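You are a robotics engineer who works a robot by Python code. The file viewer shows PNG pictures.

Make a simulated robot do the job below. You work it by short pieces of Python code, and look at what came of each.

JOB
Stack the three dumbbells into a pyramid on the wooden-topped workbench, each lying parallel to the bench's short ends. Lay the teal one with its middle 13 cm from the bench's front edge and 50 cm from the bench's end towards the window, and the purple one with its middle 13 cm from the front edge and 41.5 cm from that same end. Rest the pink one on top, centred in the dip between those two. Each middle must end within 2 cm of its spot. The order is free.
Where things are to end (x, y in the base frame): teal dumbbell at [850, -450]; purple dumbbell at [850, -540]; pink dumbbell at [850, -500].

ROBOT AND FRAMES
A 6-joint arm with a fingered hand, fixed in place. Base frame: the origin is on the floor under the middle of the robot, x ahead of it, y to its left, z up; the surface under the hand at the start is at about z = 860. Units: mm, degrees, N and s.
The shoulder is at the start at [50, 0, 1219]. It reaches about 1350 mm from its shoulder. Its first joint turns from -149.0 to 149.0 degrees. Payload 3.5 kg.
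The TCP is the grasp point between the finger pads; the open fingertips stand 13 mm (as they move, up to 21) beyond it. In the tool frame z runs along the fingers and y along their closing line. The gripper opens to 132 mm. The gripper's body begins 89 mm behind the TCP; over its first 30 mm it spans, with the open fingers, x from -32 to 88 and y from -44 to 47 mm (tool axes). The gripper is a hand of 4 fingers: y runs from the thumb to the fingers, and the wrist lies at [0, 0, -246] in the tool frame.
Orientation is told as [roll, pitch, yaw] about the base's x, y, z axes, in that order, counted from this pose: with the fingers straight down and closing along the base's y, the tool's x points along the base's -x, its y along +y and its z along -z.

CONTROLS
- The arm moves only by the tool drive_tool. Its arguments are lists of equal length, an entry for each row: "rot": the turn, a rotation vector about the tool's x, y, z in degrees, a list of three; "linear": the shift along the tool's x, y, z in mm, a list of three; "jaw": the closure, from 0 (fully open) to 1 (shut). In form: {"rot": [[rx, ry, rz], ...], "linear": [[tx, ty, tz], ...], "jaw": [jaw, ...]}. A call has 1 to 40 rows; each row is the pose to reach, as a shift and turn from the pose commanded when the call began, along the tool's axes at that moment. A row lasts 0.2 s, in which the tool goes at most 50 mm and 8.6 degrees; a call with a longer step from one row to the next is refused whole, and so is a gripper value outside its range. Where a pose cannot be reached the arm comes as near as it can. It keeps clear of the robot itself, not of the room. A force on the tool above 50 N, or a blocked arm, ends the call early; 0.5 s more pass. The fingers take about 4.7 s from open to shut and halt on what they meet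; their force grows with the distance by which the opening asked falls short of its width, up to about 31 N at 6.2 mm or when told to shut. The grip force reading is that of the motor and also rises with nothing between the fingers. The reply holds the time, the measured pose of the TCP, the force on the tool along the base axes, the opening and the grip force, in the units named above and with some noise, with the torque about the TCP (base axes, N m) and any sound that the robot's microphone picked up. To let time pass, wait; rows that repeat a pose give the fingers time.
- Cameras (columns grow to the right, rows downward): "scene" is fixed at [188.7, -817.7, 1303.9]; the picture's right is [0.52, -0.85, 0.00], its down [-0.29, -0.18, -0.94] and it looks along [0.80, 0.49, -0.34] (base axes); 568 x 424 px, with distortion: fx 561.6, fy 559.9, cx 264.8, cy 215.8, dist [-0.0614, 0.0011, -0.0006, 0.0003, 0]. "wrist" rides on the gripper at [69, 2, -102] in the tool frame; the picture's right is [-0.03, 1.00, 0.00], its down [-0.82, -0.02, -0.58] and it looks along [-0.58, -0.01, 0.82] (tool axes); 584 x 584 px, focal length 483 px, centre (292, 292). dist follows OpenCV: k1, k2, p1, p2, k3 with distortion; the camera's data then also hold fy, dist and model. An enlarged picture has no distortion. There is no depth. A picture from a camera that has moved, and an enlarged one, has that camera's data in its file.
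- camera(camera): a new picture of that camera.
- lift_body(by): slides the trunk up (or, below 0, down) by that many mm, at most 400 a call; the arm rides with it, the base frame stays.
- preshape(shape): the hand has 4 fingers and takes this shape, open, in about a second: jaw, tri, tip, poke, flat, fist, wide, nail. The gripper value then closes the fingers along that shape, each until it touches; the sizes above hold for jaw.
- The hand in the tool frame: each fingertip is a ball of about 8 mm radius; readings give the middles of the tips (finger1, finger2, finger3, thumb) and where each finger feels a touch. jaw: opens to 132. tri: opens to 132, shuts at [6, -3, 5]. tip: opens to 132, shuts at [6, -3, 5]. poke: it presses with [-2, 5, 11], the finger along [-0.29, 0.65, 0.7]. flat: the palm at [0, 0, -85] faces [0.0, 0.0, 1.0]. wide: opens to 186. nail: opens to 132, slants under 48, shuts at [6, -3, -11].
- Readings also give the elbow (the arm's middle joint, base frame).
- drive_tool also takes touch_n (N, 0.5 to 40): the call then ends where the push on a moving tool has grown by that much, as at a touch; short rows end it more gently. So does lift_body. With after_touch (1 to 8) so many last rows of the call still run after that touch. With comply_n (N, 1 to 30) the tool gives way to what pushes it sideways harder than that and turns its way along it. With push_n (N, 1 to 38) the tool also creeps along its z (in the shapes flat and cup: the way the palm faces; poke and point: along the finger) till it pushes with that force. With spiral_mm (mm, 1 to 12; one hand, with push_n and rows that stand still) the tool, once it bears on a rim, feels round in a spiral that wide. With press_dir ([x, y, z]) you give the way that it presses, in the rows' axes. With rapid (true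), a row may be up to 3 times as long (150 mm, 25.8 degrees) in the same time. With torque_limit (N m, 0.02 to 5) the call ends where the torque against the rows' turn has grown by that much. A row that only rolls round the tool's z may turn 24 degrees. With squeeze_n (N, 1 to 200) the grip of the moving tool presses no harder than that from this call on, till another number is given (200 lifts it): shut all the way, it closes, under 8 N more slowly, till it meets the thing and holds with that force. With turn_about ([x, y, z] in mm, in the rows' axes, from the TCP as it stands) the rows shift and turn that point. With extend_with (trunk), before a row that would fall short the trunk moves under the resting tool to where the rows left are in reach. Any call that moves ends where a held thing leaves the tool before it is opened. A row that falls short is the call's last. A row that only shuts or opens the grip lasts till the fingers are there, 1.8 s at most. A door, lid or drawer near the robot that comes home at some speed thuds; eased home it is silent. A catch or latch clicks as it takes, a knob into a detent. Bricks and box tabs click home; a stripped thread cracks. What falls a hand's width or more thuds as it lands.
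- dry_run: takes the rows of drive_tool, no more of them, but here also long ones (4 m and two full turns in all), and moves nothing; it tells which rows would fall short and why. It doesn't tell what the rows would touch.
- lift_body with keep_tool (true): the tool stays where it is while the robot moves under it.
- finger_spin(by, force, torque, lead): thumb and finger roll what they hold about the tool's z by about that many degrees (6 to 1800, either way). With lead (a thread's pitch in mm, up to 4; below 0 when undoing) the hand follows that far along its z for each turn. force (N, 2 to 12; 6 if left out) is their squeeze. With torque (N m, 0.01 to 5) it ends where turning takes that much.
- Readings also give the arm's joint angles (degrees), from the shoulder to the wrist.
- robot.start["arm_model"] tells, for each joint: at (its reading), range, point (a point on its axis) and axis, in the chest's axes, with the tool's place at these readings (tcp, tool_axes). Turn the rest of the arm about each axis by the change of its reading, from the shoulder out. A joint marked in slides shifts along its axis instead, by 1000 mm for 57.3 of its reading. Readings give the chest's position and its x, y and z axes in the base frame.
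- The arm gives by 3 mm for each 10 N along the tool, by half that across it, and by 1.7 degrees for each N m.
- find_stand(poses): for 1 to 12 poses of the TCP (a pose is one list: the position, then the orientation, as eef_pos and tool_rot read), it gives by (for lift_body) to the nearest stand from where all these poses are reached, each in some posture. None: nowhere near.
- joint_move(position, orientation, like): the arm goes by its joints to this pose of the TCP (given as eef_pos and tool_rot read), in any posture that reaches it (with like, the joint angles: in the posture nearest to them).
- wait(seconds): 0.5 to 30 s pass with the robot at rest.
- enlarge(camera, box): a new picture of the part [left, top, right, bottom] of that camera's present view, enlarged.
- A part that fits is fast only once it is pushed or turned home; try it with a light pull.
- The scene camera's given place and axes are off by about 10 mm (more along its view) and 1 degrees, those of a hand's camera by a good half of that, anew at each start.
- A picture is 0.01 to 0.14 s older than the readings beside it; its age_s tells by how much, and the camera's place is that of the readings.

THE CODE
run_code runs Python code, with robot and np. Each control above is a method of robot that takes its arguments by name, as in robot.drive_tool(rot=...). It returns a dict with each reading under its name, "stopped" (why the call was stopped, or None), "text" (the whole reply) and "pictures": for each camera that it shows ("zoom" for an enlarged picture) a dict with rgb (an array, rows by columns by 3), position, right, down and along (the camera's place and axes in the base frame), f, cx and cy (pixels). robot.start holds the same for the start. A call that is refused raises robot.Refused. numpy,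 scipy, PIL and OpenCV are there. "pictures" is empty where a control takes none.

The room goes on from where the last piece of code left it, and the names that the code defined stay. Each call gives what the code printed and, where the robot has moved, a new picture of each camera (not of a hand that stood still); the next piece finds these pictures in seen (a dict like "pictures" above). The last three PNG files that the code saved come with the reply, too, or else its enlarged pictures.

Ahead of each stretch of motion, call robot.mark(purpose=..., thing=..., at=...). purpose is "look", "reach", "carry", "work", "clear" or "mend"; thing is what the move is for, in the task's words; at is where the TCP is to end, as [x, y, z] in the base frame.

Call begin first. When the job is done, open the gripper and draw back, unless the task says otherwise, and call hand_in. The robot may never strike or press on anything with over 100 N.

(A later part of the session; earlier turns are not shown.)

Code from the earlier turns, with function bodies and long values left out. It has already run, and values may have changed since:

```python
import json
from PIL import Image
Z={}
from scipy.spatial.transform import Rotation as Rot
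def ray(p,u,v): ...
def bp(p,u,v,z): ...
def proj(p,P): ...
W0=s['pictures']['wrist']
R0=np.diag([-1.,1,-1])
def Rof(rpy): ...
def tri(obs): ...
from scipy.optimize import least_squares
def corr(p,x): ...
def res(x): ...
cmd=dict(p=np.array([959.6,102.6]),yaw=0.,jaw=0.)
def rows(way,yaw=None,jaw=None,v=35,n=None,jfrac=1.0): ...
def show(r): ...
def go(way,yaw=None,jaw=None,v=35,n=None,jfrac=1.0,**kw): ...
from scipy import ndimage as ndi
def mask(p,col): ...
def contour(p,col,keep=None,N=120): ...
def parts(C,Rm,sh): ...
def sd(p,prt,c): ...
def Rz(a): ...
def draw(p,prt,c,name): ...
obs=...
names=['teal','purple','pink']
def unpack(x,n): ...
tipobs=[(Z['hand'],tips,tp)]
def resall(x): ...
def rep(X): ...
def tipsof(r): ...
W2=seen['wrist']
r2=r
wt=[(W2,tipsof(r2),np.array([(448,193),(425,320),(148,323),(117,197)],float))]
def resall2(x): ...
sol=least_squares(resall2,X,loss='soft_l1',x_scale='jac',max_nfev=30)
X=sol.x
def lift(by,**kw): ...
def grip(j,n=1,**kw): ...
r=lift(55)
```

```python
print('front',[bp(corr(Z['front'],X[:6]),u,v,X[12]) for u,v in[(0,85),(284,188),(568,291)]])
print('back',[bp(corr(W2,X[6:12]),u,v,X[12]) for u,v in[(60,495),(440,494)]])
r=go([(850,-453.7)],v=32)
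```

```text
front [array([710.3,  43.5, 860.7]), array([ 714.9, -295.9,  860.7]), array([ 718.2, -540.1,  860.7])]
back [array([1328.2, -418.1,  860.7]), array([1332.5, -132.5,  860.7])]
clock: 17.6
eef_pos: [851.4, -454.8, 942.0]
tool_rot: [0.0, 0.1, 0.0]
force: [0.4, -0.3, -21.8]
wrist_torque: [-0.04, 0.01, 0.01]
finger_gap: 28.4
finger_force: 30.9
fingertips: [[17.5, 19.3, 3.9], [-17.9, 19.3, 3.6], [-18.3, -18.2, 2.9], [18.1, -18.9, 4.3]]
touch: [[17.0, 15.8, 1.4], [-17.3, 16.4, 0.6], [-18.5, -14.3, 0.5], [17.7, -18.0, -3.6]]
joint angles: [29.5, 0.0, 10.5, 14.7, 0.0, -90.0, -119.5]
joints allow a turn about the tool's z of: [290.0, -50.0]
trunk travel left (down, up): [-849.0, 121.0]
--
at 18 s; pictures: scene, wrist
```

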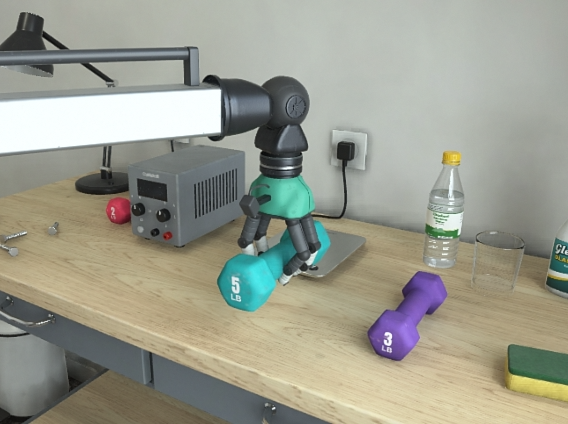

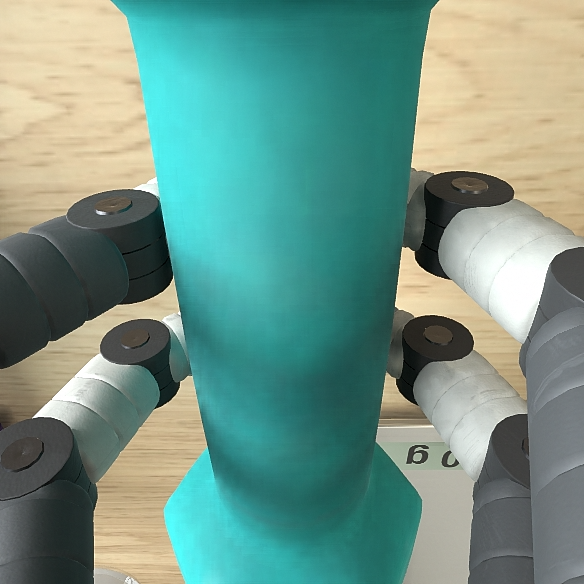

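```python
print('scale front',bp(corr(seen['wrist'],X[6:12]),420,425,876))
r=lift(-64,touch_n=8)
```

```text
scale front [ 987.6 -390.   876. ]
clock: 22.5
eef_pos: [851.3, -454.7, 886.6]
tool_rot: [0.0, 0.1, 0.0]
force: [-0.9, -0.6, -22.1]
wrist_torque: [-0.04, -0.01, 0.01]
finger_gap: 28.4
finger_force: 31.7
shape: jaw
fingertips: [[17.5, 19.3, 3.9], [-17.9, 19.3, 3.6], [-18.3, -18.2, 2.9], [18.1, -18.9, 4.3]]
touch: [[18.2, 16.2, 0.7], [-18.3, 15.9, 0.9], [-18.4, -14.1, 0.3], [17.7, -17.8, -4.5]]
joint angles: [29.5, 0.0, 10.5, 14.7, 0.0, -90.0, -119.5]
elbow: [761.0, -402.2, 1133.9]
trunk travel left (down, up): [-793.0, 177.0]
chest position: [1.5, -1.1, 1133.4]
chest axes: [[1.0, 0.0, -0.0016], [0.0, 1.0, 0.0009], [0.0016, -0.0009, 1.0]]
stopped: the force on the tool changed by as much as was asked; the commanded pose is now the measured one
--
at 22 s; pictures: scene, wrist
```

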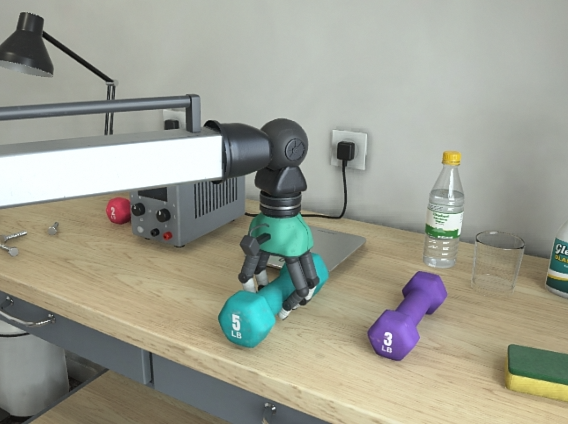

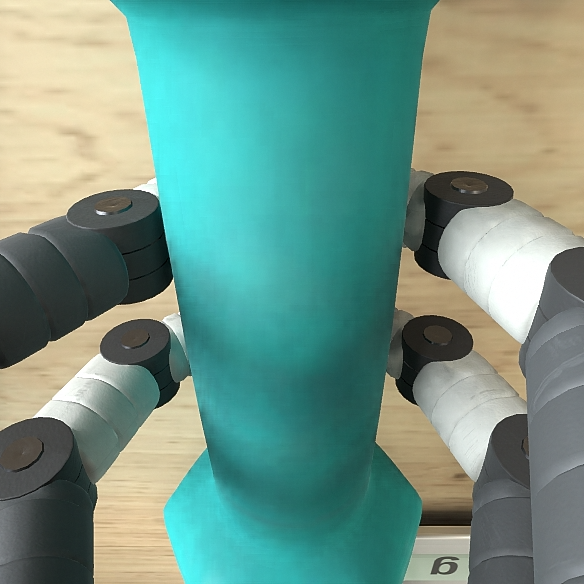

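```python
cmd['p']=np.array(r['eef_pos'][:2])
r=lift(-7)
```

```text
clock: 23.5
eef_pos: [850.8, -454.9, 879.1]
tool_rot: [0.2, 0.1, 0.0]
force: [1.0, -2.9, -10.9]
wrist_torque: [0.13, 0.01, 0.06]
finger_gap: 28.2
finger_force: 31.5
fingertips: [[18.2, 18.0, 4.4], [-18.0, 17.6, 3.4], [-17.4, -16.7, 3.0], [18.1, -18.9, 4.3]]
touch: [[18.1, 15.0, -0.1], [-18.3, 15.3, -0.2], [-18.1, -14.0, 0.0], [18.1, -18.3, -4.6]]
joint angles: [29.6, 0.0, 10.5, 14.7, 0.2, -90.1, -119.7]
trunk travel left (down, up): [-786.0, 184.0]
--
at 24 s; pictures: scene, wrist
```

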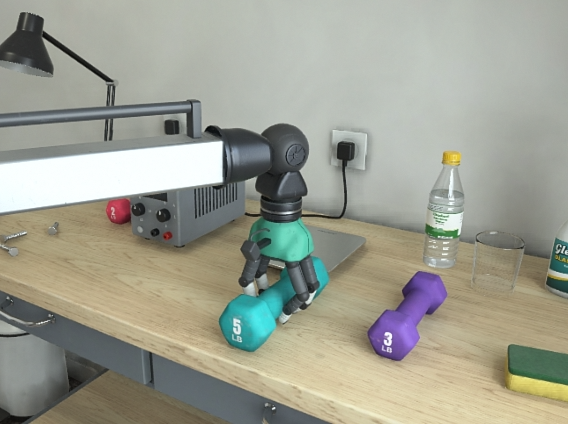

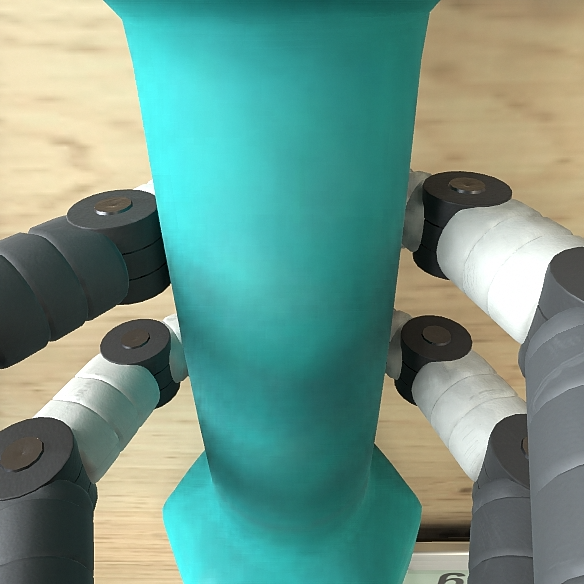

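```python
robot.mark(purpose='clear',thing='teal dumbbell',at=[851,-455,960])
r=grip(.55)
assert r['finger_gap']>52
r=lift(82)
```

```text
clock: 25.6
eef_pos: [849.2, -454.8, 880.5]
tool_rot: [0.2, 0.1, 0.0]
force: [1.0, 0.4, 0.3]
mean force: [0.4, -0.48, -6.28]
wrist_torque: [0.03, 0.0, -0.01]
finger_gap: 59.7
finger_force: 0.0
fingertips: [[18.2, 36.6, 5.0], [-18.9, 38.3, 5.3], [-17.7, -38.3, 5.1], [17.9, -37.5, 4.6]]
joint angles: [29.7, 0.0, 10.5, 14.7, 0.2, -90.2, -119.7]
joints allow a turn about the tool's z of: [290.0, -50.0]
trunk travel left (down, up): [-791.0, 179.0]
--
clock: 27.1
eef_pos: [850.5, -454.8, 962.8]
tool_rot: [0.2, 0.1, 0.0]
force: [-0.5, 0.1, 0.4]
wrist_torque: [0.04, 0.02, 0.01]
finger_gap: 59.7
finger_force: 0.0
fingertips: [[18.2, 36.6, 5.0], [-18.9, 38.3, 5.3], [-17.7, -37.7, 4.4], [17.9, -37.5, 4.6]]
joint angles: [29.7, 0.0, 10.5, 14.7, 0.2, -90.2, -119.7]
trunk travel left (down, up): [-873.0, 97.0]
--
at 27 s; pictures: scene, wrist
```

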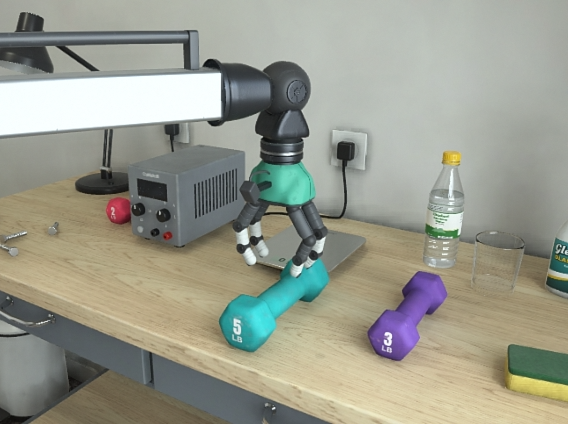

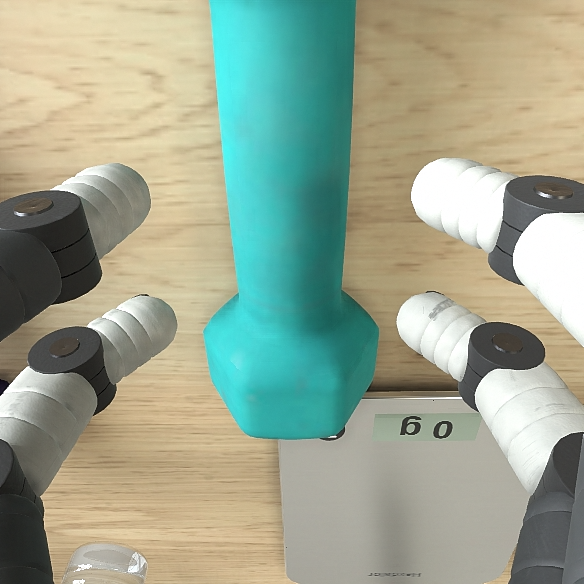

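```python
W3=seen['wrist'];r3=r
def zoom(n,b,cam='scene'):
    p=robot.enlarge(camera=cam,box=b)['pictures']['zoom'];Z[n]=p;Image.fromarray(p['rgb']).save(n+'.png');return p
zoom('teal2',[205,250,345,360])
# general fit: shapes per colour, poses per label
SH={n:X[13+12*i+3:13+12*i+12].copy() for i,n in enumerate(names)}
PO={n:X[13+12*i:13+12*i+3].copy() for i,n in enumerate(names)}
CAM=X[:13].copy()
OB=[(n,n,p,k,c) for n,p,k,c in obs]
PO['teal2']=np.array([849,-454.5,0.])
OB+=[('teal','teal2',W3,'w',contour(W3,'teal')),('teal','teal2',Z['teal2'],'s',contour(Z['teal2'],'teal',lambda c:~((c[:,1]<135)&(c[:,0]<455))))]
def model(n,l,cam=None,sh=None,po=None):
    cam=CAM if cam is None else cam;sh=SH if sh is None else sh;po=PO if po is None else po
    q=po[l]
    if len(q)==3:return parts(np.array([q[0],q[1],cam[12]+sh[n][0]]),Rz(q[2]),sh[n])
    return parts(np.array([q[0],q[1],q[3]]),Rot.from_euler('xyz',[q[4],q[5],q[2]],degrees=True).as_matrix(),sh[n])
def fit():
    global CAM,SH,PO
    ks=list(PO);off=np.cumsum([40]+[len(PO[k]) for k in ks])
    def un(x):return x[:13],{n:x[13+9*i:22+9*i] for i,n in enumerate(names)},{k:x[off[i]:off[i+1]] for i,k in enumerate(ks)}
    def f(x):
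        cam,sh,po=un(x);r=[]
        for p,T_,uv in tipobs:r+=list(((proj(corr(p,x[:6]),T_)-uv)/1.5).ravel())
        for p,T_,uv in wt:r+=list(((proj(corr(p,x[6:12]),T_)-uv)/2).ravel())
        r+=list(x[:3]/8)+list(x[3:6]/0.7)+list(x[6:9]/3.5)+list(x[9:12]/0.4)+[(x[12]-860)/4]
        for n,l,p,k,c in OB:r+=list(sd(corr(p,x[:6] if k=='s' else x[6:12]),model(n,l,cam,sh,po),c)/3)
        for n in names:r+=list((sh[n][3:7]-[7,8,.8,.8])/[4,4,.15,.15])+[(sh[n][8]-1.13)/.02]
        return np.array(r)
    so=least_squares(f,np.concatenate([CAM]+[SH[n] for n in names]+[PO[k] for k in ks]),loss='soft_l1',f_scale=.5,x_scale='jac',max_nfev=25)
    CAM,SH,PO=un(so.x);print('rms',np.sqrt(np.mean(so.fun**2)),'cam',np.round(CAM,2).tolist())
    for n in names:print(n,np.round(SH[n],2).tolist())
    for k in PO:print(' pose',k,np.round(PO[k],1).tolist())
fit()
draw(corr(Z['teal2'],CAM[:6]),model('teal','teal2'),OB[-1][4],'f1.png')
```

```text
rms 0.24964494474022866 cam [2.23, -11.47, -6.49, -0.37, -0.34, -0.18, 4.63, 1.22, -4.85, -0.23, -0.23, 0.18, 860.82]
teal [34.08, 65.24, 108.74, 5.65, 8.98, 0.91, 0.84, 21.38, 1.13]
purple [29.6, 54.71, 93.59, 7.0, 8.11, 0.8, 0.86, 18.58, 1.13]
pink [27.14, 49.65, 86.55, 7.2, 7.24, 0.86, 0.79, 16.95, 1.12]
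 pose teal [1059.6, -239.9, -0.1]
 pose purple [924.4, -636.6, 0.0]
 pose pink [1099.3, 58.6, -0.1]
 pose teal2 [851.5, -454.7, -0.2]
at 27 s; pictures: teal2.png, f1.png
```

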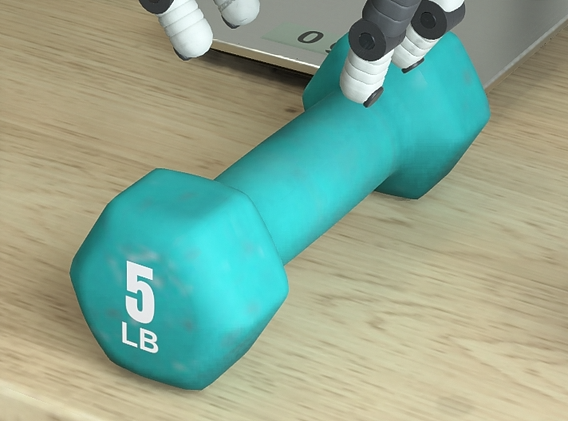

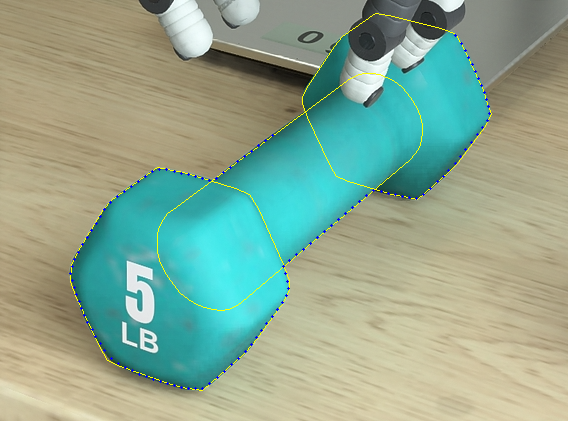

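```python
robot.mark(purpose='reach',thing='purple dumbbell',at=[924,-637,881])
r=go([(924.8,-636.6)],v=40)
W4=robot.camera(camera='wrist')['pictures']['wrist']
OB.append(('purple','purple',W4,'w',contour(W4,'purple')));fit()
```

```text
clock: 28.9
eef_pos: [923.9, -637.3, 963.0]
tool_rot: [0.3, 0.2, 0.0]
force: [0.2, 0.5, 0.2]
wrist_torque: [0.03, 0.02, 0.01]
finger_gap: 59.7
finger_force: 0.1
fingertips: [[18.2, 36.6, 5.0], [-18.9, 38.3, 5.3], [-17.7, -37.7, 4.4], [17.9, -37.5, 4.6]]
joint angles: [36.1, 0.0, 16.3, 18.2, 0.2, -90.3, -126.2]
joints allow a turn about the tool's z of: [290.0, -40.0]
trunk travel left (down, up): [-873.0, 97.0]
--
rms 0.2506723342059266 cam [0.96, -11.66, -5.33, -0.4, -0.3, -0.22, 4.61, 1.19, -4.66, -0.19, -0.21, 0.18, 860.4]
teal [34.14, 65.04, 109.03, 5.95, 9.06, 0.91, 0.84, 21.44, 1.13]
purple [29.63, 52.25, 94.26, 9.17, 8.16, 0.77, 0.84, 18.5, 1.13]
pink [27.25, 49.86, 86.56, 7.25, 7.18, 0.86, 0.79, 16.98, 1.12]
 pose teal [1059.9, -239.8, -0.1]
 pose purple [924.5, -637.1, -0.1]
 pose pink [1099.6, 58.6, -0.1]
 pose teal2 [851.8, -454.6, -0.2]
at 29 s; pictures: scene, wrist
```

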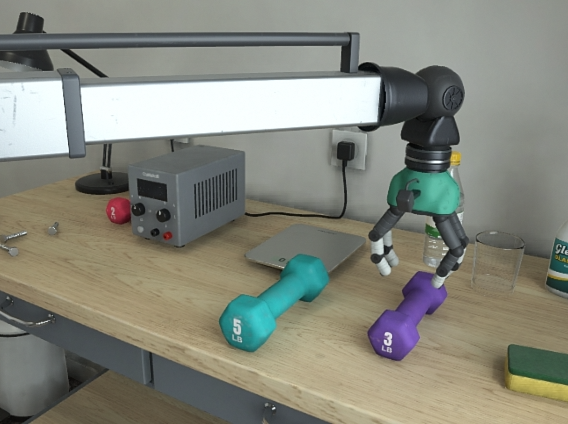

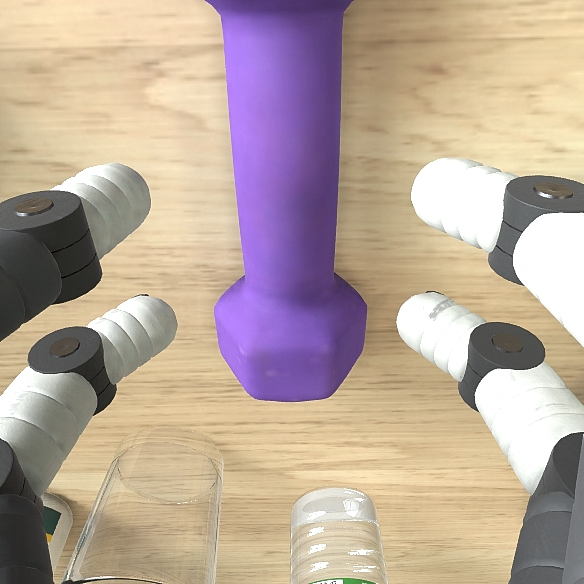

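```python
r=lift(-80,touch_n=8)
assert not r['stopped']
r=grip(1.0,2);rg=r
assert r['finger_force']>20 and r['finger_gap']>15
robot.mark(purpose='carry',thing='purple dumbbell',at=[851,-539,882])
r=lift(28)
```

```text
clock: 34.4
eef_pos: [923.2, -635.8, 881.4]
tool_rot: [0.2, 0.2, 0.0]
force: [0.6, -0.2, -0.8]
wrist_torque: [0.01, -0.01, -0.01]
finger_gap: 59.7
finger_force: 0.1
fingertips: [[18.2, 36.6, 5.0], [-18.9, 38.3, 5.3], [-17.7, -37.7, 4.4], [17.9, -37.5, 4.6]]
joint angles: [36.1, 0.0, 16.3, 18.2, 0.1, -90.2, -126.1]
trunk travel left (down, up): [-793.0, 177.0]
--
clock: 36.6
eef_pos: [923.8, -636.0, 880.5]
tool_rot: [0.3, 0.3, 0.1]
force: [0.0, -0.4, -6.8]
mean force: [0.03, -0.16, -1.04]
wrist_torque: [-0.02, 0.04, -0.01]
finger_gap: 25.9
finger_force: 30.8
fingertips: [[17.3, 19.3, 3.3], [-17.9, 19.3, 4.0], [-18.1, -16.7, 4.3], [17.8, -17.4, 3.7]]
touch: [[17.6, 15.7, 0.7], [-17.8, 14.7, 0.8], [-18.0, -14.0, 1.1], [17.6, -14.9, -0.6]]
joint angles: [36.1, 0.0, 16.3, 18.2, 0.1, -90.3, -126.2]
joints allow a turn about the tool's z of: [290.0, -40.0]
trunk travel left (down, up): [-793.0, 177.0]
--
clock: 37.8
eef_pos: [923.9, -636.6, 912.1]
tool_rot: [0.3, 0.3, 0.0]
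force: [-0.2, 0.0, -14.1]
wrist_torque: [-0.01, -0.02, 0.0]
finger_gap: 25.9
finger_force: 30.9
fingertips: [[17.3, 19.3, 3.3], [-17.9, 19.3, 4.0], [-18.1, -16.7, 4.3], [17.8, -17.4, 3.7]]
touch: [[18.1, 16.3, 1.2], [-17.6, 15.4, 1.1], [-18.6, -14.1, 1.7], [18.3, -15.0, -1.7]]
joint angles: [36.1, 0.0, 16.3, 18.2, 0.1, -90.2, -126.1]
trunk travel left (down, up): [-821.0, 149.0]
--
at 38 s; pictures: scene, wrist
```

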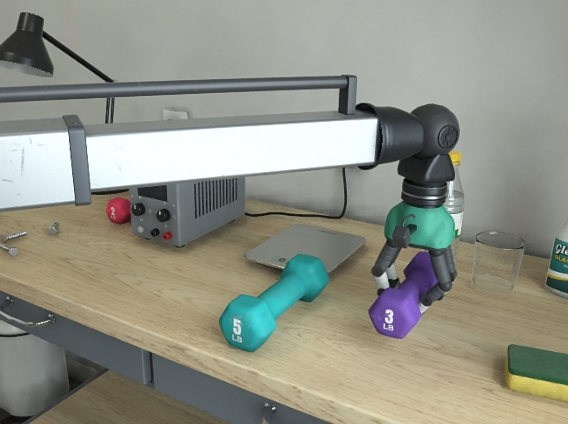

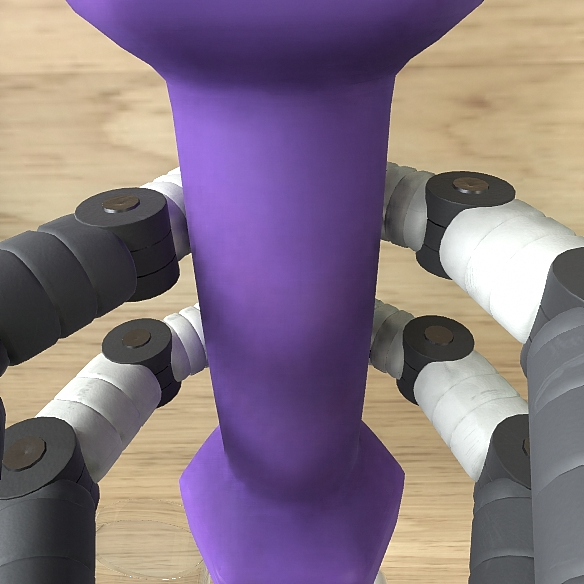

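```python
r=go([(851.2,-539.0)],v=28)
r=lift(880.0-r['eef_pos'][2],touch_n=16)
```

```text
clock: 39.5
eef_pos: [850.8, -538.7, 912.4]
tool_rot: [0.2, 0.3, 0.0]
force: [-0.5, -0.1, -13.5]
wrist_torque: [-0.01, 0.01, 0.02]
finger_gap: 25.9
finger_force: 30.6
fingertips: [[17.3, 19.3, 3.3], [-17.9, 19.3, 4.0], [-18.1, -16.7, 4.3], [19.3, -18.4, 3.8]]
touch: [[17.8, 16.8, 1.6], [-17.8, 14.9, 1.1], [-17.4, -14.3, 1.4], [17.2, -14.6, -1.0]]
joint angles: [34.0, 0.0, 12.9, 14.8, 0.1, -90.2, -124.0]
joints allow a turn about the tool's z of: [290.0, -40.0]
trunk travel left (down, up): [-821.0, 149.0]
--
clock: 42.0
eef_pos: [851.3, -539.4, 879.9]
tool_rot: [0.3, 0.3, 0.0]
force: [0.1, 0.1, -13.0]
wrist_torque: [0.0, 0.04, 0.0]
finger_gap: 25.9
finger_force: 30.6
fingertips: [[17.3, 19.3, 3.3], [-17.9, 19.3, 4.0], [-18.1, -16.7, 4.3], [19.3, -18.4, 3.8]]
touch: [[18.5, 16.2, 1.0], [-18.2, 13.9, 1.0], [-18.5, -14.3, 0.7], [18.3, -15.4, -0.5]]
joint angles: [34.0, 0.0, 12.9, 14.8, 0.1, -90.2, -124.0]
trunk travel left (down, up): [-789.0, 181.0]
--
at 42 s; pictures: scene, wrist
```

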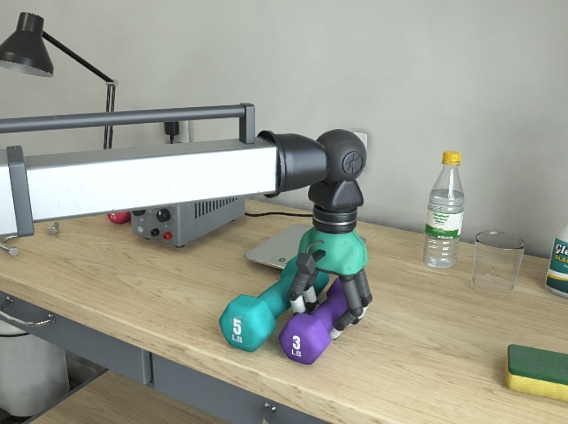

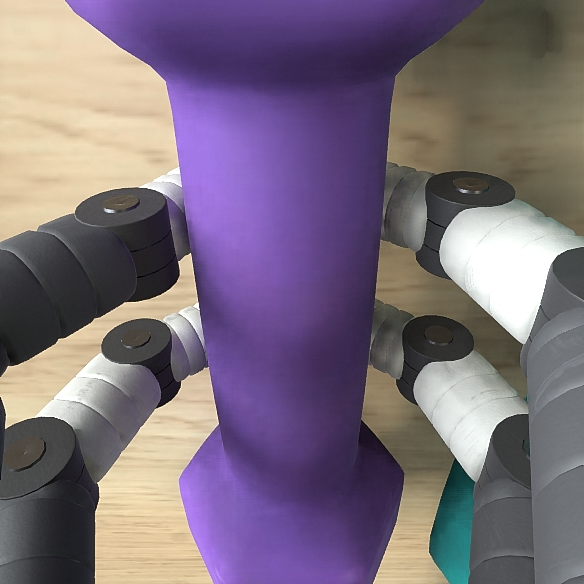

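```python
r=lift(-2)
assert r['force'][2]>-11.5
robot.mark(purpose='clear',thing='purple dumbbell',at=[851,-539,965])
r=grip(.62)
assert r['finger_gap']>45
r=lift(86)
```

```text
clock: 42.6
eef_pos: [850.1, -539.3, 879.2]
tool_rot: [0.3, 0.3, 0.0]
force: [0.2, -2.1, -5.2]
wrist_torque: [0.12, 0.02, 0.04]
finger_gap: 26.0
finger_force: 30.6
fingertips: [[17.3, 19.3, 3.3], [-17.6, 17.6, 4.6], [-17.4, -17.3, 4.4], [19.3, -18.4, 3.8]]
touch: [[18.7, 15.2, 1.4], [-18.4, 15.0, 1.5], [-17.1, -14.2, 1.7], [18.6, -15.1, -1.4]]
joint angles: [34.0, 0.0, 12.9, 14.9, 0.2, -90.3, -124.0]
trunk travel left (down, up): [-787.0, 183.0]
--
clock: 44.7
eef_pos: [848.2, -538.4, 879.2]
tool_rot: [0.2, 0.2, 0.0]
force: [0.1, -0.7, 0.1]
mean force: [0.57, -0.15, -2.54]
wrist_torque: [0.01, -0.03, 0.01]
finger_gap: 49.4
finger_force: 0.1
fingertips: [[18.6, 33.1, 5.5], [-18.2, 32.3, 4.9], [-17.7, -32.2, 6.1], [19.2, -33.7, 4.6]]
joint angles: [34.0, 0.0, 12.9, 14.8, 0.2, -90.2, -124.0]
joints allow a turn about the tool's z of: [290.0, -40.0]
trunk travel left (down, up): [-791.0, 179.0]
--
clock: 46.3
eef_pos: [849.9, -538.4, 966.3]
tool_rot: [0.2, 0.2, 0.0]
force: [-0.3, -0.2, -0.1]
wrist_torque: [-0.05, -0.03, 0.02]
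finger_gap: 49.4
finger_force: 0.1
fingertips: [[18.6, 33.1, 5.5], [-18.2, 32.3, 4.9], [-17.8, -32.5, 4.5], [19.2, -33.7, 4.6]]
joint angles: [34.0, 0.0, 12.9, 14.8, 0.2, -90.2, -124.0]
trunk travel left (down, up): [-877.0, 93.0]
--
at 46 s; pictures: scene, wrist
```

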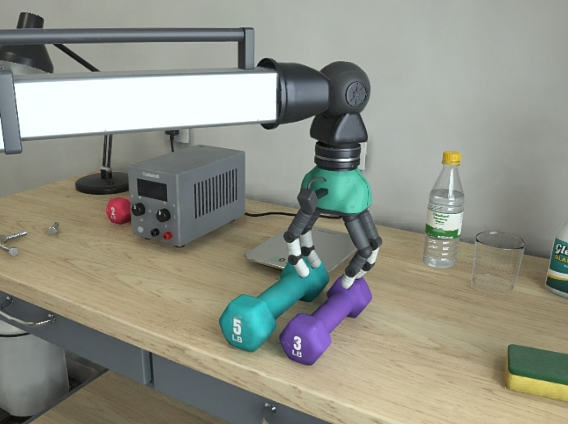

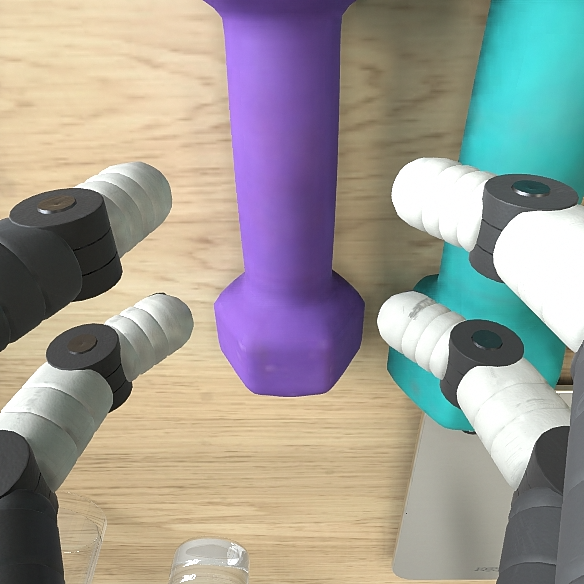

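```python
W5=seen['wrist']
Wc=corr(W0,CAM[6:12]);print('psu left side',bp(Wc,100,490,868),bp(Wc,3,258,868),'lamp base edge',bp(Wc,449,495,870))
way=[(872,-250),(888,-40),(915,30),(985,57),(1100,58.8)]
print(rows(way,v=46)[2])
robot.mark(purpose='reach',thing='pink dumbbell',at=[1100,59,882])
r=go(way,v=46)
W6=robot.camera(camera='wrist')['pictures']['wrist']
p=zoom('base',[205,240,385,375])
PO['purple2']=np.array([851,-539,0.])
mt=ndi.binary_dilation(mask(p,'purple'),iterations=5)
OB+=[('pink','pink',W6,'w',contour(W6,'pink')),('purple','purple2',W5,'w',contour(W5,'purple')),('purple','purple2',p,'s',contour(p,'purple')),
 ('teal','teal2',p,'s',contour(p,'teal',lambda c:~mt[c[:,1].astype(int),c[:,0].astype(int)]))]
fit()
```

```text
psu left side [1212.9  -40.9  868. ] [1015.9  -38.5  868. ] lamp base edge [1220.   211.9  870. ]
[[ 851.5 -534.4]
 [ 852.5 -520.6]
 [ 854.1 -497.5]
 [ 856.4 -465.3]
 [ 859.3 -423.8]
 [ 862.5 -379.2]
 [ 865.8 -334.6]
 [ 869.  -290. ]
 [ 872.3 -245.4]
 [ 875.1 -200.7]
 [ 877.6 -156.1]
 [ 880.4 -111.4]
 [ 884.5  -66.9]
 [ 891.4  -22.7]
 [ 907.    19. ]
 [ 941.3   46.2]
 [ 984.5   57. ]
 [1026.1   58.1]
 [1058.4   58.6]
 [1081.5   58.8]
 [1095.4   58.8]
 [1100.    58.8]]
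clock: 49.1
eef_pos: [878.3, -99.3, 965.5]
tool_rot: [0.0, 0.2, 0.0]
force: [0.9, 0.3, -0.4]
wrist_torque: [0.0, -0.01, -0.02]
finger_gap: 49.3
finger_force: 0.1
fingertips: [[18.6, 33.1, 5.5], [-18.1, 32.7, 5.8], [-17.8, -32.5, 4.5], [19.2, -33.7, 4.6]]
joint angles: [6.8, 0.0, 9.3, 11.0, 0.0, -90.1, -96.8]
out of reach, approached as far as the arm can: row 13 (row 13: the arm can't take that pose from this posture; short by 34.0 mm and 0.0 degrees)
joints allow a turn about the tool's z of: [270.0, -70.0]
trunk travel left (down, up): [-877.0, 93.0]
--
rms 0.7828958907335682 cam [4.52, -15.29, -5.9, -0.15, -0.09, -0.01, 7.1, 0.3, -4.69, 0.2, 0.69, 0.03, 860.32]
teal [33.77, 62.03, 107.67, 7.06, 8.69, 0.83, 0.86, 21.38, 1.13]
purple [29.51, 52.34, 92.32, 8.52, 7.62, 0.77, 0.88, 18.51, 1.13]
pink [28.87, 47.67, 79.53, 14.29, 17.23, 0.86, 0.82, 16.53, 1.06]
 pose teal [1058.0, -239.7, -0.2]
 pose purple [922.7, -637.0, -0.0]
 pose pink [1091.2, 60.5, 1.3]
 pose teal2 [850.9, -454.7, -0.3]
 pose purple2 [850.4, -540.4, -0.4]
at 49 s; pictures: scene, wrist, base.png
```

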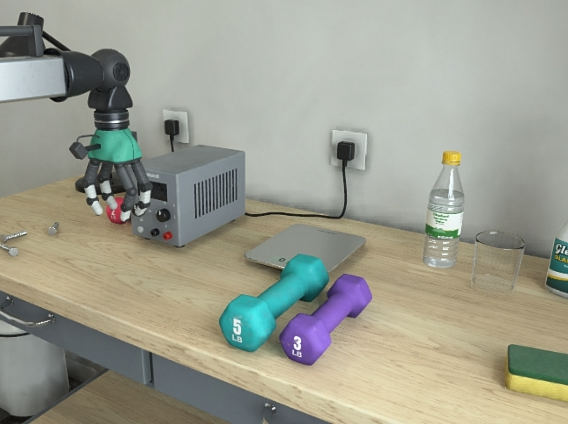

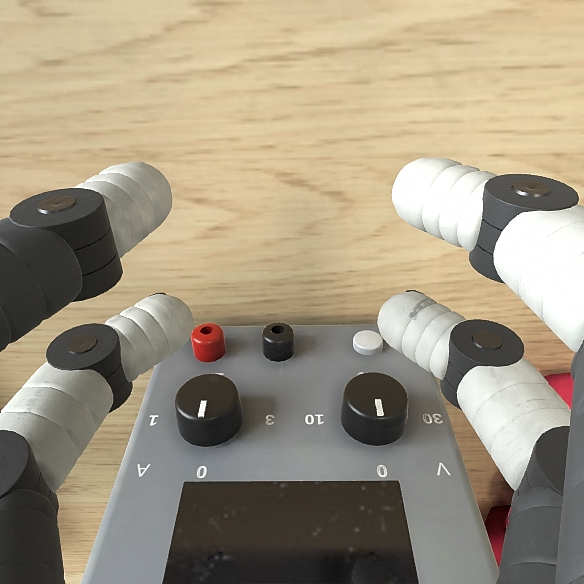

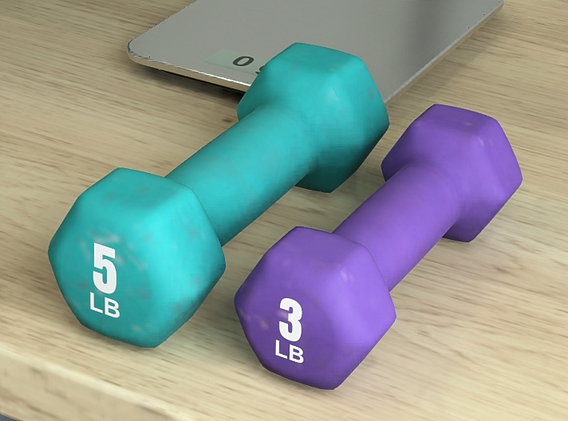

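```python
OB=[o for o in OB if o[2] is not W6]
SH['pink']=np.array([27.25,49.86,86.56,7.25,7.18,.86,.79,16.98,1.12]);PO['pink']=np.array([1099.6,58.6,0]);fit()
def dtips(lin,rot=(0,0,0)):
    d=robot.dry_run(rot=[list(rot)],linear=[list(lin)],jaw=[cmd['jaw']])
    t=d['text'];return np.array(json.loads(t[t.index('(base frame):')+13:].split('\n')[0])).mean(0)
def cmdpose():
    a,b,c,d=[dtips(l) for l in([3000,0,0],[-3000,0,0],[0,3000,0],[0,-3000,0])]
    ex=(a-b)/6000;ey=(c-d)/6000;R=Rot.from_matrix(np.stack([ex,ey,np.cross(ex,ey)],1)).as_matrix()
    return (a+b+c+d)/4-R@np.mean(r['fingertips'],0),R
pc,Rc=cmdpose();print(pc,np.round(Rot.from_matrix(Rc@R0.T).as_euler('xyz',degrees=True),3).tolist())
```

```text
rms 0.2884831228485529 cam [1.89, -12.96, -6.14, -0.34, -0.31, -0.14, 4.84, 0.78, -4.83, -0.04, -0.18, 0.22, 860.47]
teal [33.94, 62.27, 108.86, 7.98, 8.67, 0.84, 0.85, 21.44, 1.13]
purple [29.64, 53.68, 94.17, 7.94, 8.3, 0.81, 0.84, 18.55, 1.13]
pink [27.17, 49.56, 85.04, 7.25, 6.85, 0.85, 0.88, 16.95, 1.12]
 pose teal [1059.9, -239.7, -0.1]
 pose purple [924.3, -637.1, -0.0]
 pose pink [1099.6, 58.9, -0.0]
 pose teal2 [852.0, -454.7, -0.1]
 pose purple2 [851.6, -540.4, -0.3]
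Traceback (most recent call last):
  File "code23", line 10, in <module>
    pc,Rc=cmdpose();print(pc,np.round(Rot.from_matrix(Rc@R0.T).as_euler('xyz',degrees=True),3).tolist())
          ~~~~~~~^^
  File "code23", line 7, in cmdpose
    a,b,c,d=[dtips(l) for l in([3000,0,0],[-3000,0,0],[0,3000,0],[0,-3000,0])]
             ~~~~~^^^
  File "code23", line 4, in dtips
    d=robot.dry_run(rot=[list(rot)],linear=[list(lin)],jaw=[cmd['jaw']])
Refused: 3000 is not a number from -1500 to 1500
at 49 s; pictures: none, as the robot has not moved
```

```python
def cmdpose():
    a,b,c,d=[dtips(l) for l in([1500,0,0],[-1500,0,0],[0,1500,0],[0,-1500,0])]
    ex=(a-b)/3000;ey=(c-d)/3000;R=Rot.from_matrix(np.stack([ex,ey,np.cross(ex,ey)],1)).as_matrix()
    return (a+b+c+d)/4-R@np.mean(r['fingertips'],0),R
pc,Rc=cmdpose();print(pc,np.round(Rot.from_matrix(Rc@R0.T).as_euler('xyz',degrees=True),3).tolist())
cmd['p']=pc[:2]
way=[(890,-25),(918,32),(985,57),(1100,58.9)]
a,c,XY=rows(way,v=44);print(XY);print(robot.dry_run(**a)['text'])
```

```text
[879.2 -99.9 965.3] [0.315, 0.143, 0.039]
[[ 879.5  -90.4]
 [ 882.5  -62. ]
 [ 891.   -21. ]
 [ 906.7   17.8]
 [ 938.1   44.4]
 [ 978.1   56.4]
 [1020.    58. ]
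 [1061.9   58.7]
 [1090.5   58.9]
 [1100.    58.9]]
every row is in reach
fingertips at the last pose, as now bent (base frame): [[1082.0, 92.0, 961.0], [1118.0, 92.0, 961.0], [1118.0, 26.0, 960.0], [1081.0, 26.0, 960.0]]
at 49 s; pictures: scene, wrist
```

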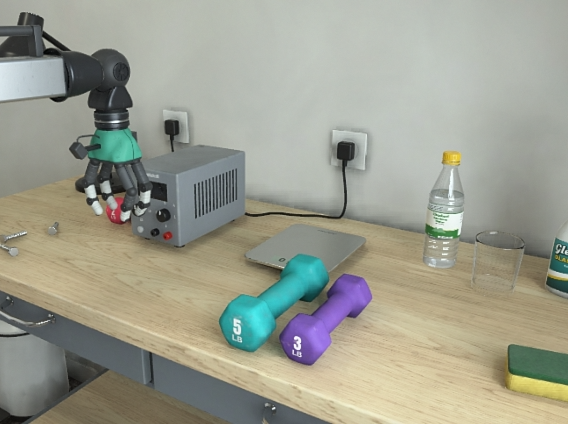

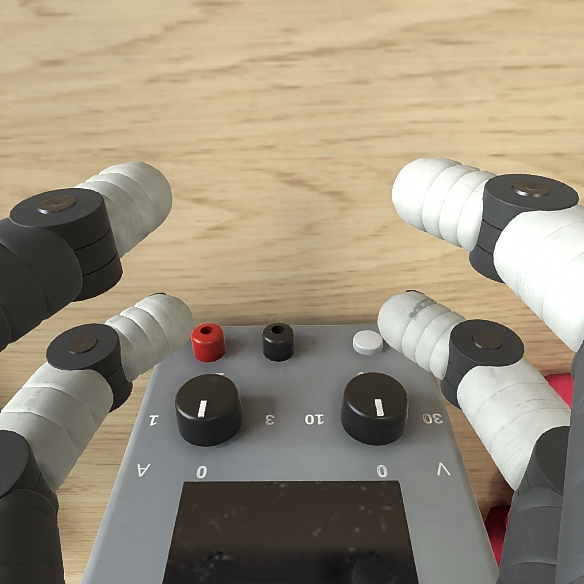

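```python
def go(way,yaw=None,jaw=None,v=35,n=None,jfrac=1.0,dry=False,**kw):
    pc,Rc=cmdpose();cmd['p']=pc[:2]
    a,c,XY=rows(way,yaw,jaw,v,n,jfrac)
    rv=Rot.from_matrix(Rc.T@Rof([0,0,c['yaw']])).as_rotvec(degrees=True);m=len(XY)
    a['linear']=[(Rc.T@np.r_[q-pc[:2],0]).tolist() for q in XY];a['rot']=[(rv*(i+1)/m).tolist() for i in range(m)]
    t=robot.dry_run(**a)['text']
    if dry or not t.startswith('every row'):
        print(pc,XY,t)
        if dry:return
        raise RuntimeError('dry run')
    q=robot.drive_tool(**a,**kw);show(q);cmd.update(c);return q
robot.mark(purpose='reach',thing='pink dumbbell',at=[1100,59,882])
r=go(way,v=44)
```

```text
clock: 51.5
eef_pos: [1099.4, 58.0, 966.8]
tool_rot: [0.2, 0.0, 0.0]
force: [-0.3, 0.5, 0.2]
wrist_torque: [0.04, 0.02, 0.01]
finger_gap: 49.3
finger_force: 0.0
fingertips: [[18.6, 33.1, 5.5], [-18.1, 32.7, 5.8], [-17.8, -32.5, 4.5], [19.2, -33.7, 4.6]]
joint angles: [-3.1, 0.0, 15.6, 17.1, 0.2, -90.1, -86.9]
joints allow a turn about the tool's z of: [260.0, -80.0]
trunk travel left (down, up): [-877.0, 93.0]
--
at 52 s; pictures: scene, wrist
```

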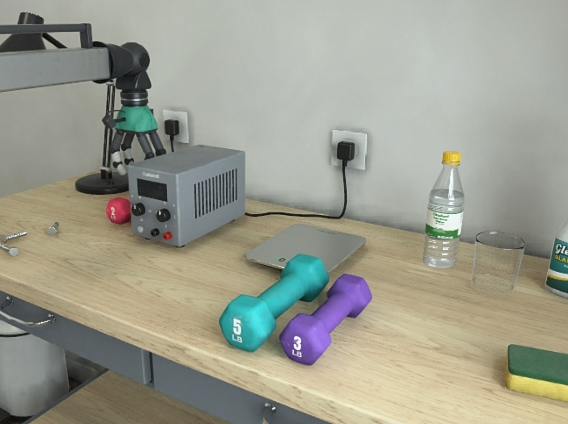

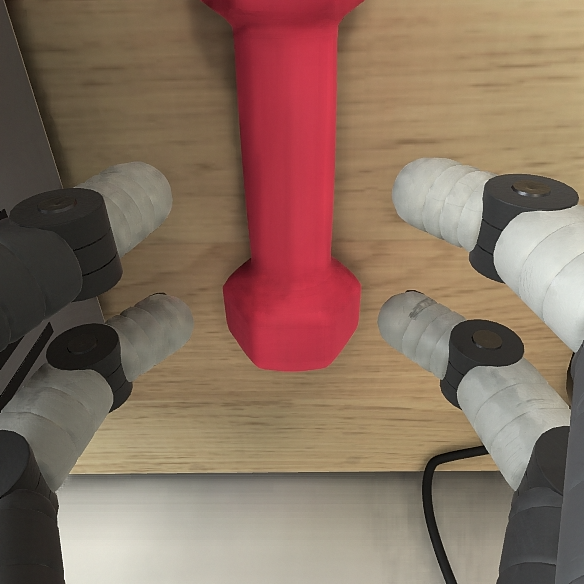

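```python
W7=seen['wrist'];OB.append(('pink','pink',W7,'w',contour(W7,'pink')));fit()
assert np.linalg.norm(PO['pink'][:2]-r['eef_pos'][:2])<3.5
r=lift(882.5-r['eef_pos'][2],touch_n=8)
assert not r['stopped']
r=grip(1.0,2);rg=r
assert r['finger_force']>20 and r['finger_gap']>15
robot.mark(purpose='carry',thing='pink dumbbell',at=[852,-501,931])
r=lift(98)
```

```text
rms 0.292543717081054 cam [2.17, -13.2, -6.32, -0.33, -0.3, -0.12, 4.88, 0.67, -4.96, -0.02, -0.19, 0.26, 860.52]
teal [33.92, 62.27, 108.76, 7.96, 8.59, 0.84, 0.85, 21.42, 1.13]
purple [29.63, 53.57, 94.1, 8.03, 8.26, 0.81, 0.84, 18.53, 1.13]
pink [27.21, 48.76, 84.81, 7.98, 6.63, 0.81, 0.88, 16.99, 1.12]
 pose teal [1059.8, -239.7, -0.1]
 pose purple [924.3, -637.1, 0.0]
 pose pink [1099.5, 59.2, -0.0]
 pose teal2 [851.9, -454.7, -0.1]
 pose purple2 [851.6, -540.4, -0.3]
clock: 57.2
eef_pos: [1100.5, 58.8, 880.6]
tool_rot: [0.2, 0.0, 0.0]
force: [-0.2, -0.2, -0.2]
wrist_torque: [0.04, -0.01, 0.01]
finger_gap: 49.3
finger_force: 0.0
fingertips: [[18.6, 33.1, 5.5], [-18.1, 32.7, 5.8], [-17.8, -32.5, 4.5], [19.2, -33.7, 4.6]]
joint angles: [-3.1, 0.0, 15.6, 17.1, 0.2, -90.1, -86.9]
trunk travel left (down, up): [-793.0, 177.0]
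--
clock: 59.1
eef_pos: [1100.0, 57.8, 879.7]
tool_rot: [0.2, 0.0, 0.0]
force: [1.0, 0.3, -2.3]
mean force: [0.13, -0.02, -1.02]
wrist_torque: [0.04, -0.01, 0.0]
finger_gap: 23.7
finger_force: 31.3
fingertips: [[18.6, 19.2, 4.5], [-17.6, 19.1, 4.9], [-17.9, -16.4, 4.3], [19.1, -16.4, 3.6]]
touch: [[18.0, 15.1, 1.4], [-18.3, 14.6, 1.3], [-17.7, -12.0, 0.7], [19.0, -13.1, 0.0]]
joint angles: [-3.1, 0.0, 15.6, 17.1, 0.2, -90.1, -86.9]
joints allow a turn about the tool's z of: [260.0, -80.0]
trunk travel left (down, up): [-793.0, 177.0]
--
clock: 60.8
eef_pos: [1101.1, 59.8, 980.5]
tool_rot: [0.2, 0.0, 0.0]
force: [-0.4, 0.3, -9.5]
wrist_torque: [-0.02, 0.0, -0.03]
finger_gap: 23.7
finger_force: 31.1
fingertips: [[18.6, 19.2, 4.5], [-17.6, 19.1, 4.9], [-17.9, -16.4, 4.3], [19.1, -16.4, 3.6]]
touch: [[17.9, 14.4, 1.4], [-17.6, 15.1, 0.2], [-18.1, -11.6, 0.3], [19.1, -13.1, -0.1]]
joint angles: [-3.2, 0.0, 15.6, 17.1, 0.2, -90.1, -86.9]
trunk travel left (down, up): [-891.0, 79.0]
--
at 61 s; pictures: scene, wrist
```

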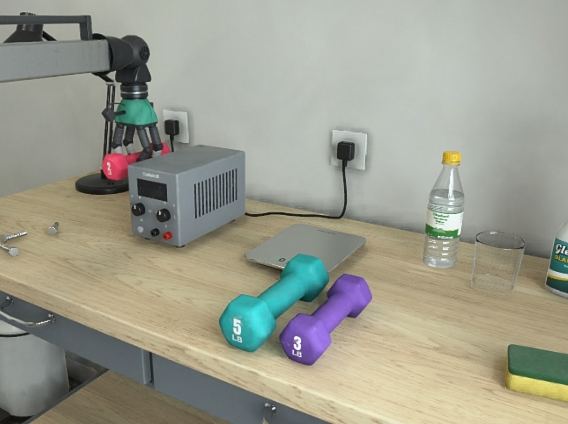

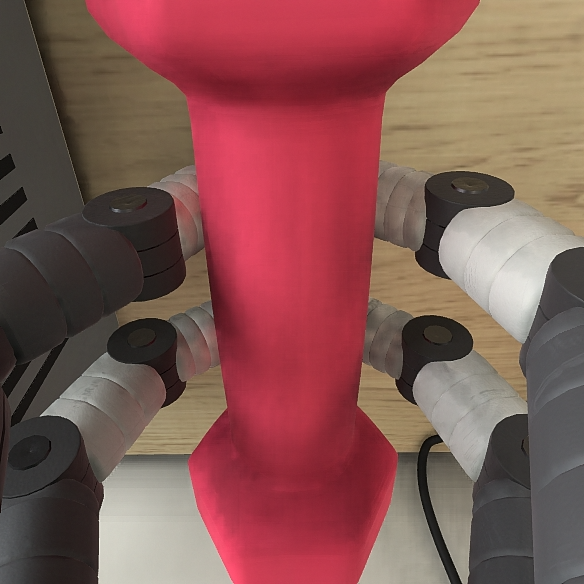

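```python
W8=seen['wrist']
def posefit(n,q0,views,prior=None):
    def f(q):
        rr=np.concatenate([sd(corr(p,CAM[:6] if k=='s' else CAM[6:12]),model(n,'x',po={'x':q}),c) for p,k,c in views])
        return rr
    so=least_squares(f,np.array(q0,float),loss='cauchy',f_scale=1.5);return so.x,np.median(np.abs(so.fun))
e=np.array(r['eef_pos'])
q,m=posefit('pink',[e[0],e[1]+1,0,e[2]+8,0,0],[(W8,'w',contour(W8,'pink',N=200))]);print(q,m)
off=np.array([q[0]-e[0],q[1]-e[1],q[3]-e[2]]);print('offset',off)
assert np.abs(off[:2]).max()<4
tgt=np.array([851.8,-501.3])-off[:2]
r=go([(935,57),(862,36),(832,-30),(830,-200),tuple(tgt)],v=40)
p=zoom('above',[205,190,405,375])
```

```text
[1099.1   60.1   -0.4  990.    -1.5   -0.5] 0.7142053648859132
offset [-2.   0.3  9.5]
clock: 66.5
eef_pos: [854.4, -502.8, 979.7]
tool_rot: [0.0, 0.0, 0.0]
force: [0.1, -0.3, -9.4]
wrist_torque: [0.0, 0.02, -0.01]
finger_gap: 23.5
finger_force: 31.2
fingertips: [[18.6, 19.2, 4.5], [-17.9, 17.6, 4.2], [-17.9, -16.4, 4.3], [19.1, -16.4, 3.6]]
touch: [[18.0, 14.5, 0.5], [-17.7, 15.3, 0.6], [-17.8, -12.1, 1.0], [19.1, -13.0, 0.7]]
joint angles: [32.0, 0.0, 12.8, 14.0, 0.0, -89.9, -122.0]
joints allow a turn about the tool's z of: [290.0, -50.0]
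trunk travel left (down, up): [-891.0, 79.0]
--
at 67 s; pictures: scene, wrist, above.png
```

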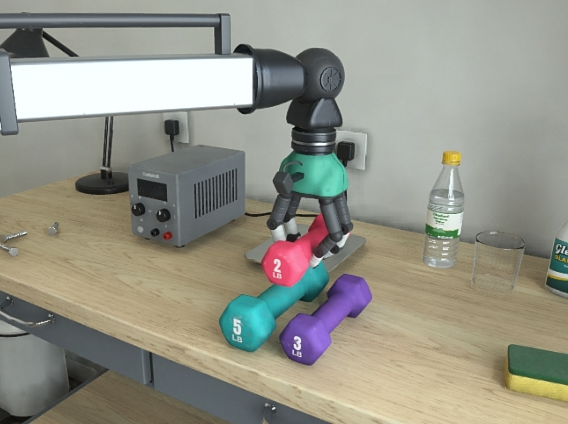

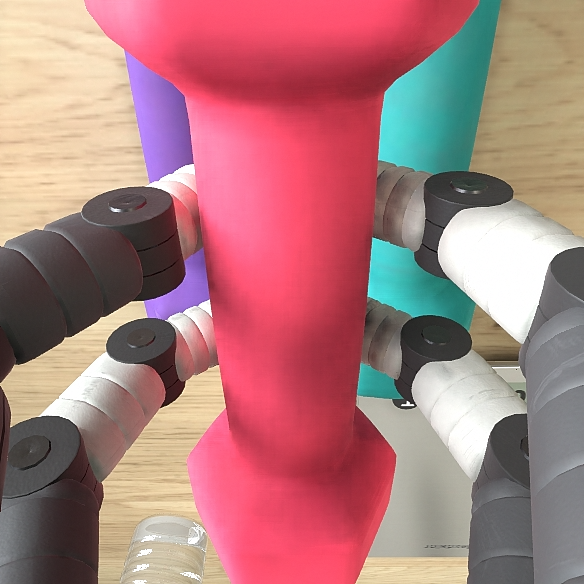

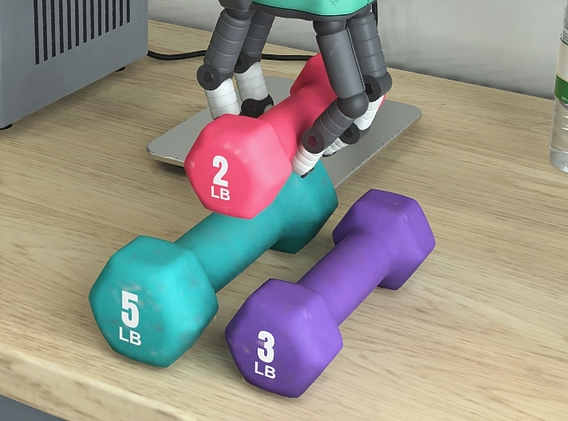

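```python
W9=seen['wrist'];p=Z['above']
cs=contour(p,'pink',lambda c:(c[:,0]<285)|((c[:,0]<315)&(c[:,1]<100)))
cw=contour(W9,'pink',N=200)
q,m=posefit('pink',[852,-502,0,989,0,0],[(W9,'w',cw),(p,'s',cs)]);print(q,m)
draw(corr(p,CAM[:6]),model('pink','x',po={'x':q})+model('teal','teal2')+model('purple','purple2'),cs,'f1.png')
draw(corr(W9,CAM[6:12]),model('pink','x',po={'x':q})+model('teal','teal2')+model('purple','purple2'),cw,'f2.png')
```

```text
[ 853.7 -500.5   -0.3  989.6    0.6   -0.2] 1.5467013086303893
at 67 s; pictures: f1.png, f2.png
```

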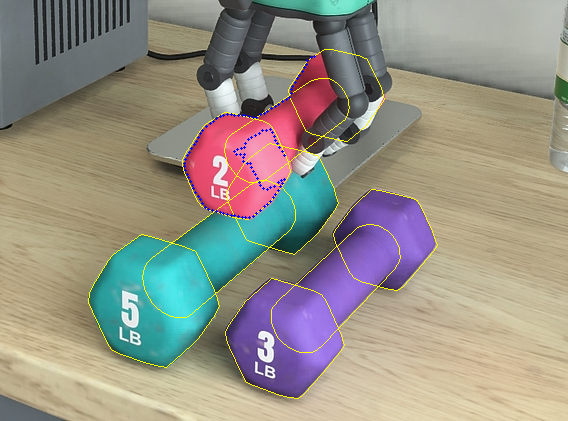

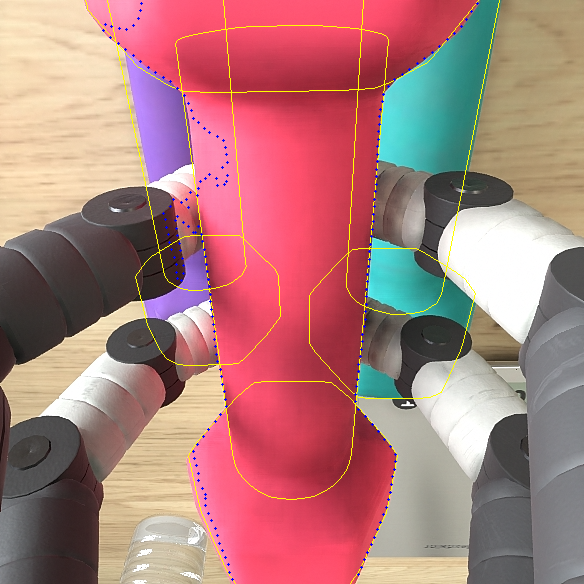

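```python
robot.mark(purpose='carry',thing='pink dumbbell',at=[853,-502,926])
r=lift(-52.5,touch_n=12)
p=zoom('seat',[205,220,385,375])
```

```text
clock: 70.3
eef_pos: [853.1, -502.9, 929.0]
tool_rot: [0.0, 0.1, -0.1]
force: [-0.6, -0.1, -7.5]
wrist_torque: [0.01, 0.03, -0.02]
finger_gap: 23.8
finger_force: 31.0
fingertips: [[18.8, 17.6, 4.0], [-17.9, 17.6, 4.2], [-17.9, -16.4, 4.3], [18.0, -15.5, 4.0]]
touch: [[18.1, 14.9, 0.0], [-17.3, 14.5, 1.1], [-17.6, -13.2, 0.7], [18.1, -13.8, -1.1]]
joint angles: [32.0, 0.0, 12.8, 14.0, 0.1, -90.0, -122.0]
trunk travel left (down, up): [-838.0, 132.0]
--
at 70 s; pictures: scene, wrist, seat.png
```

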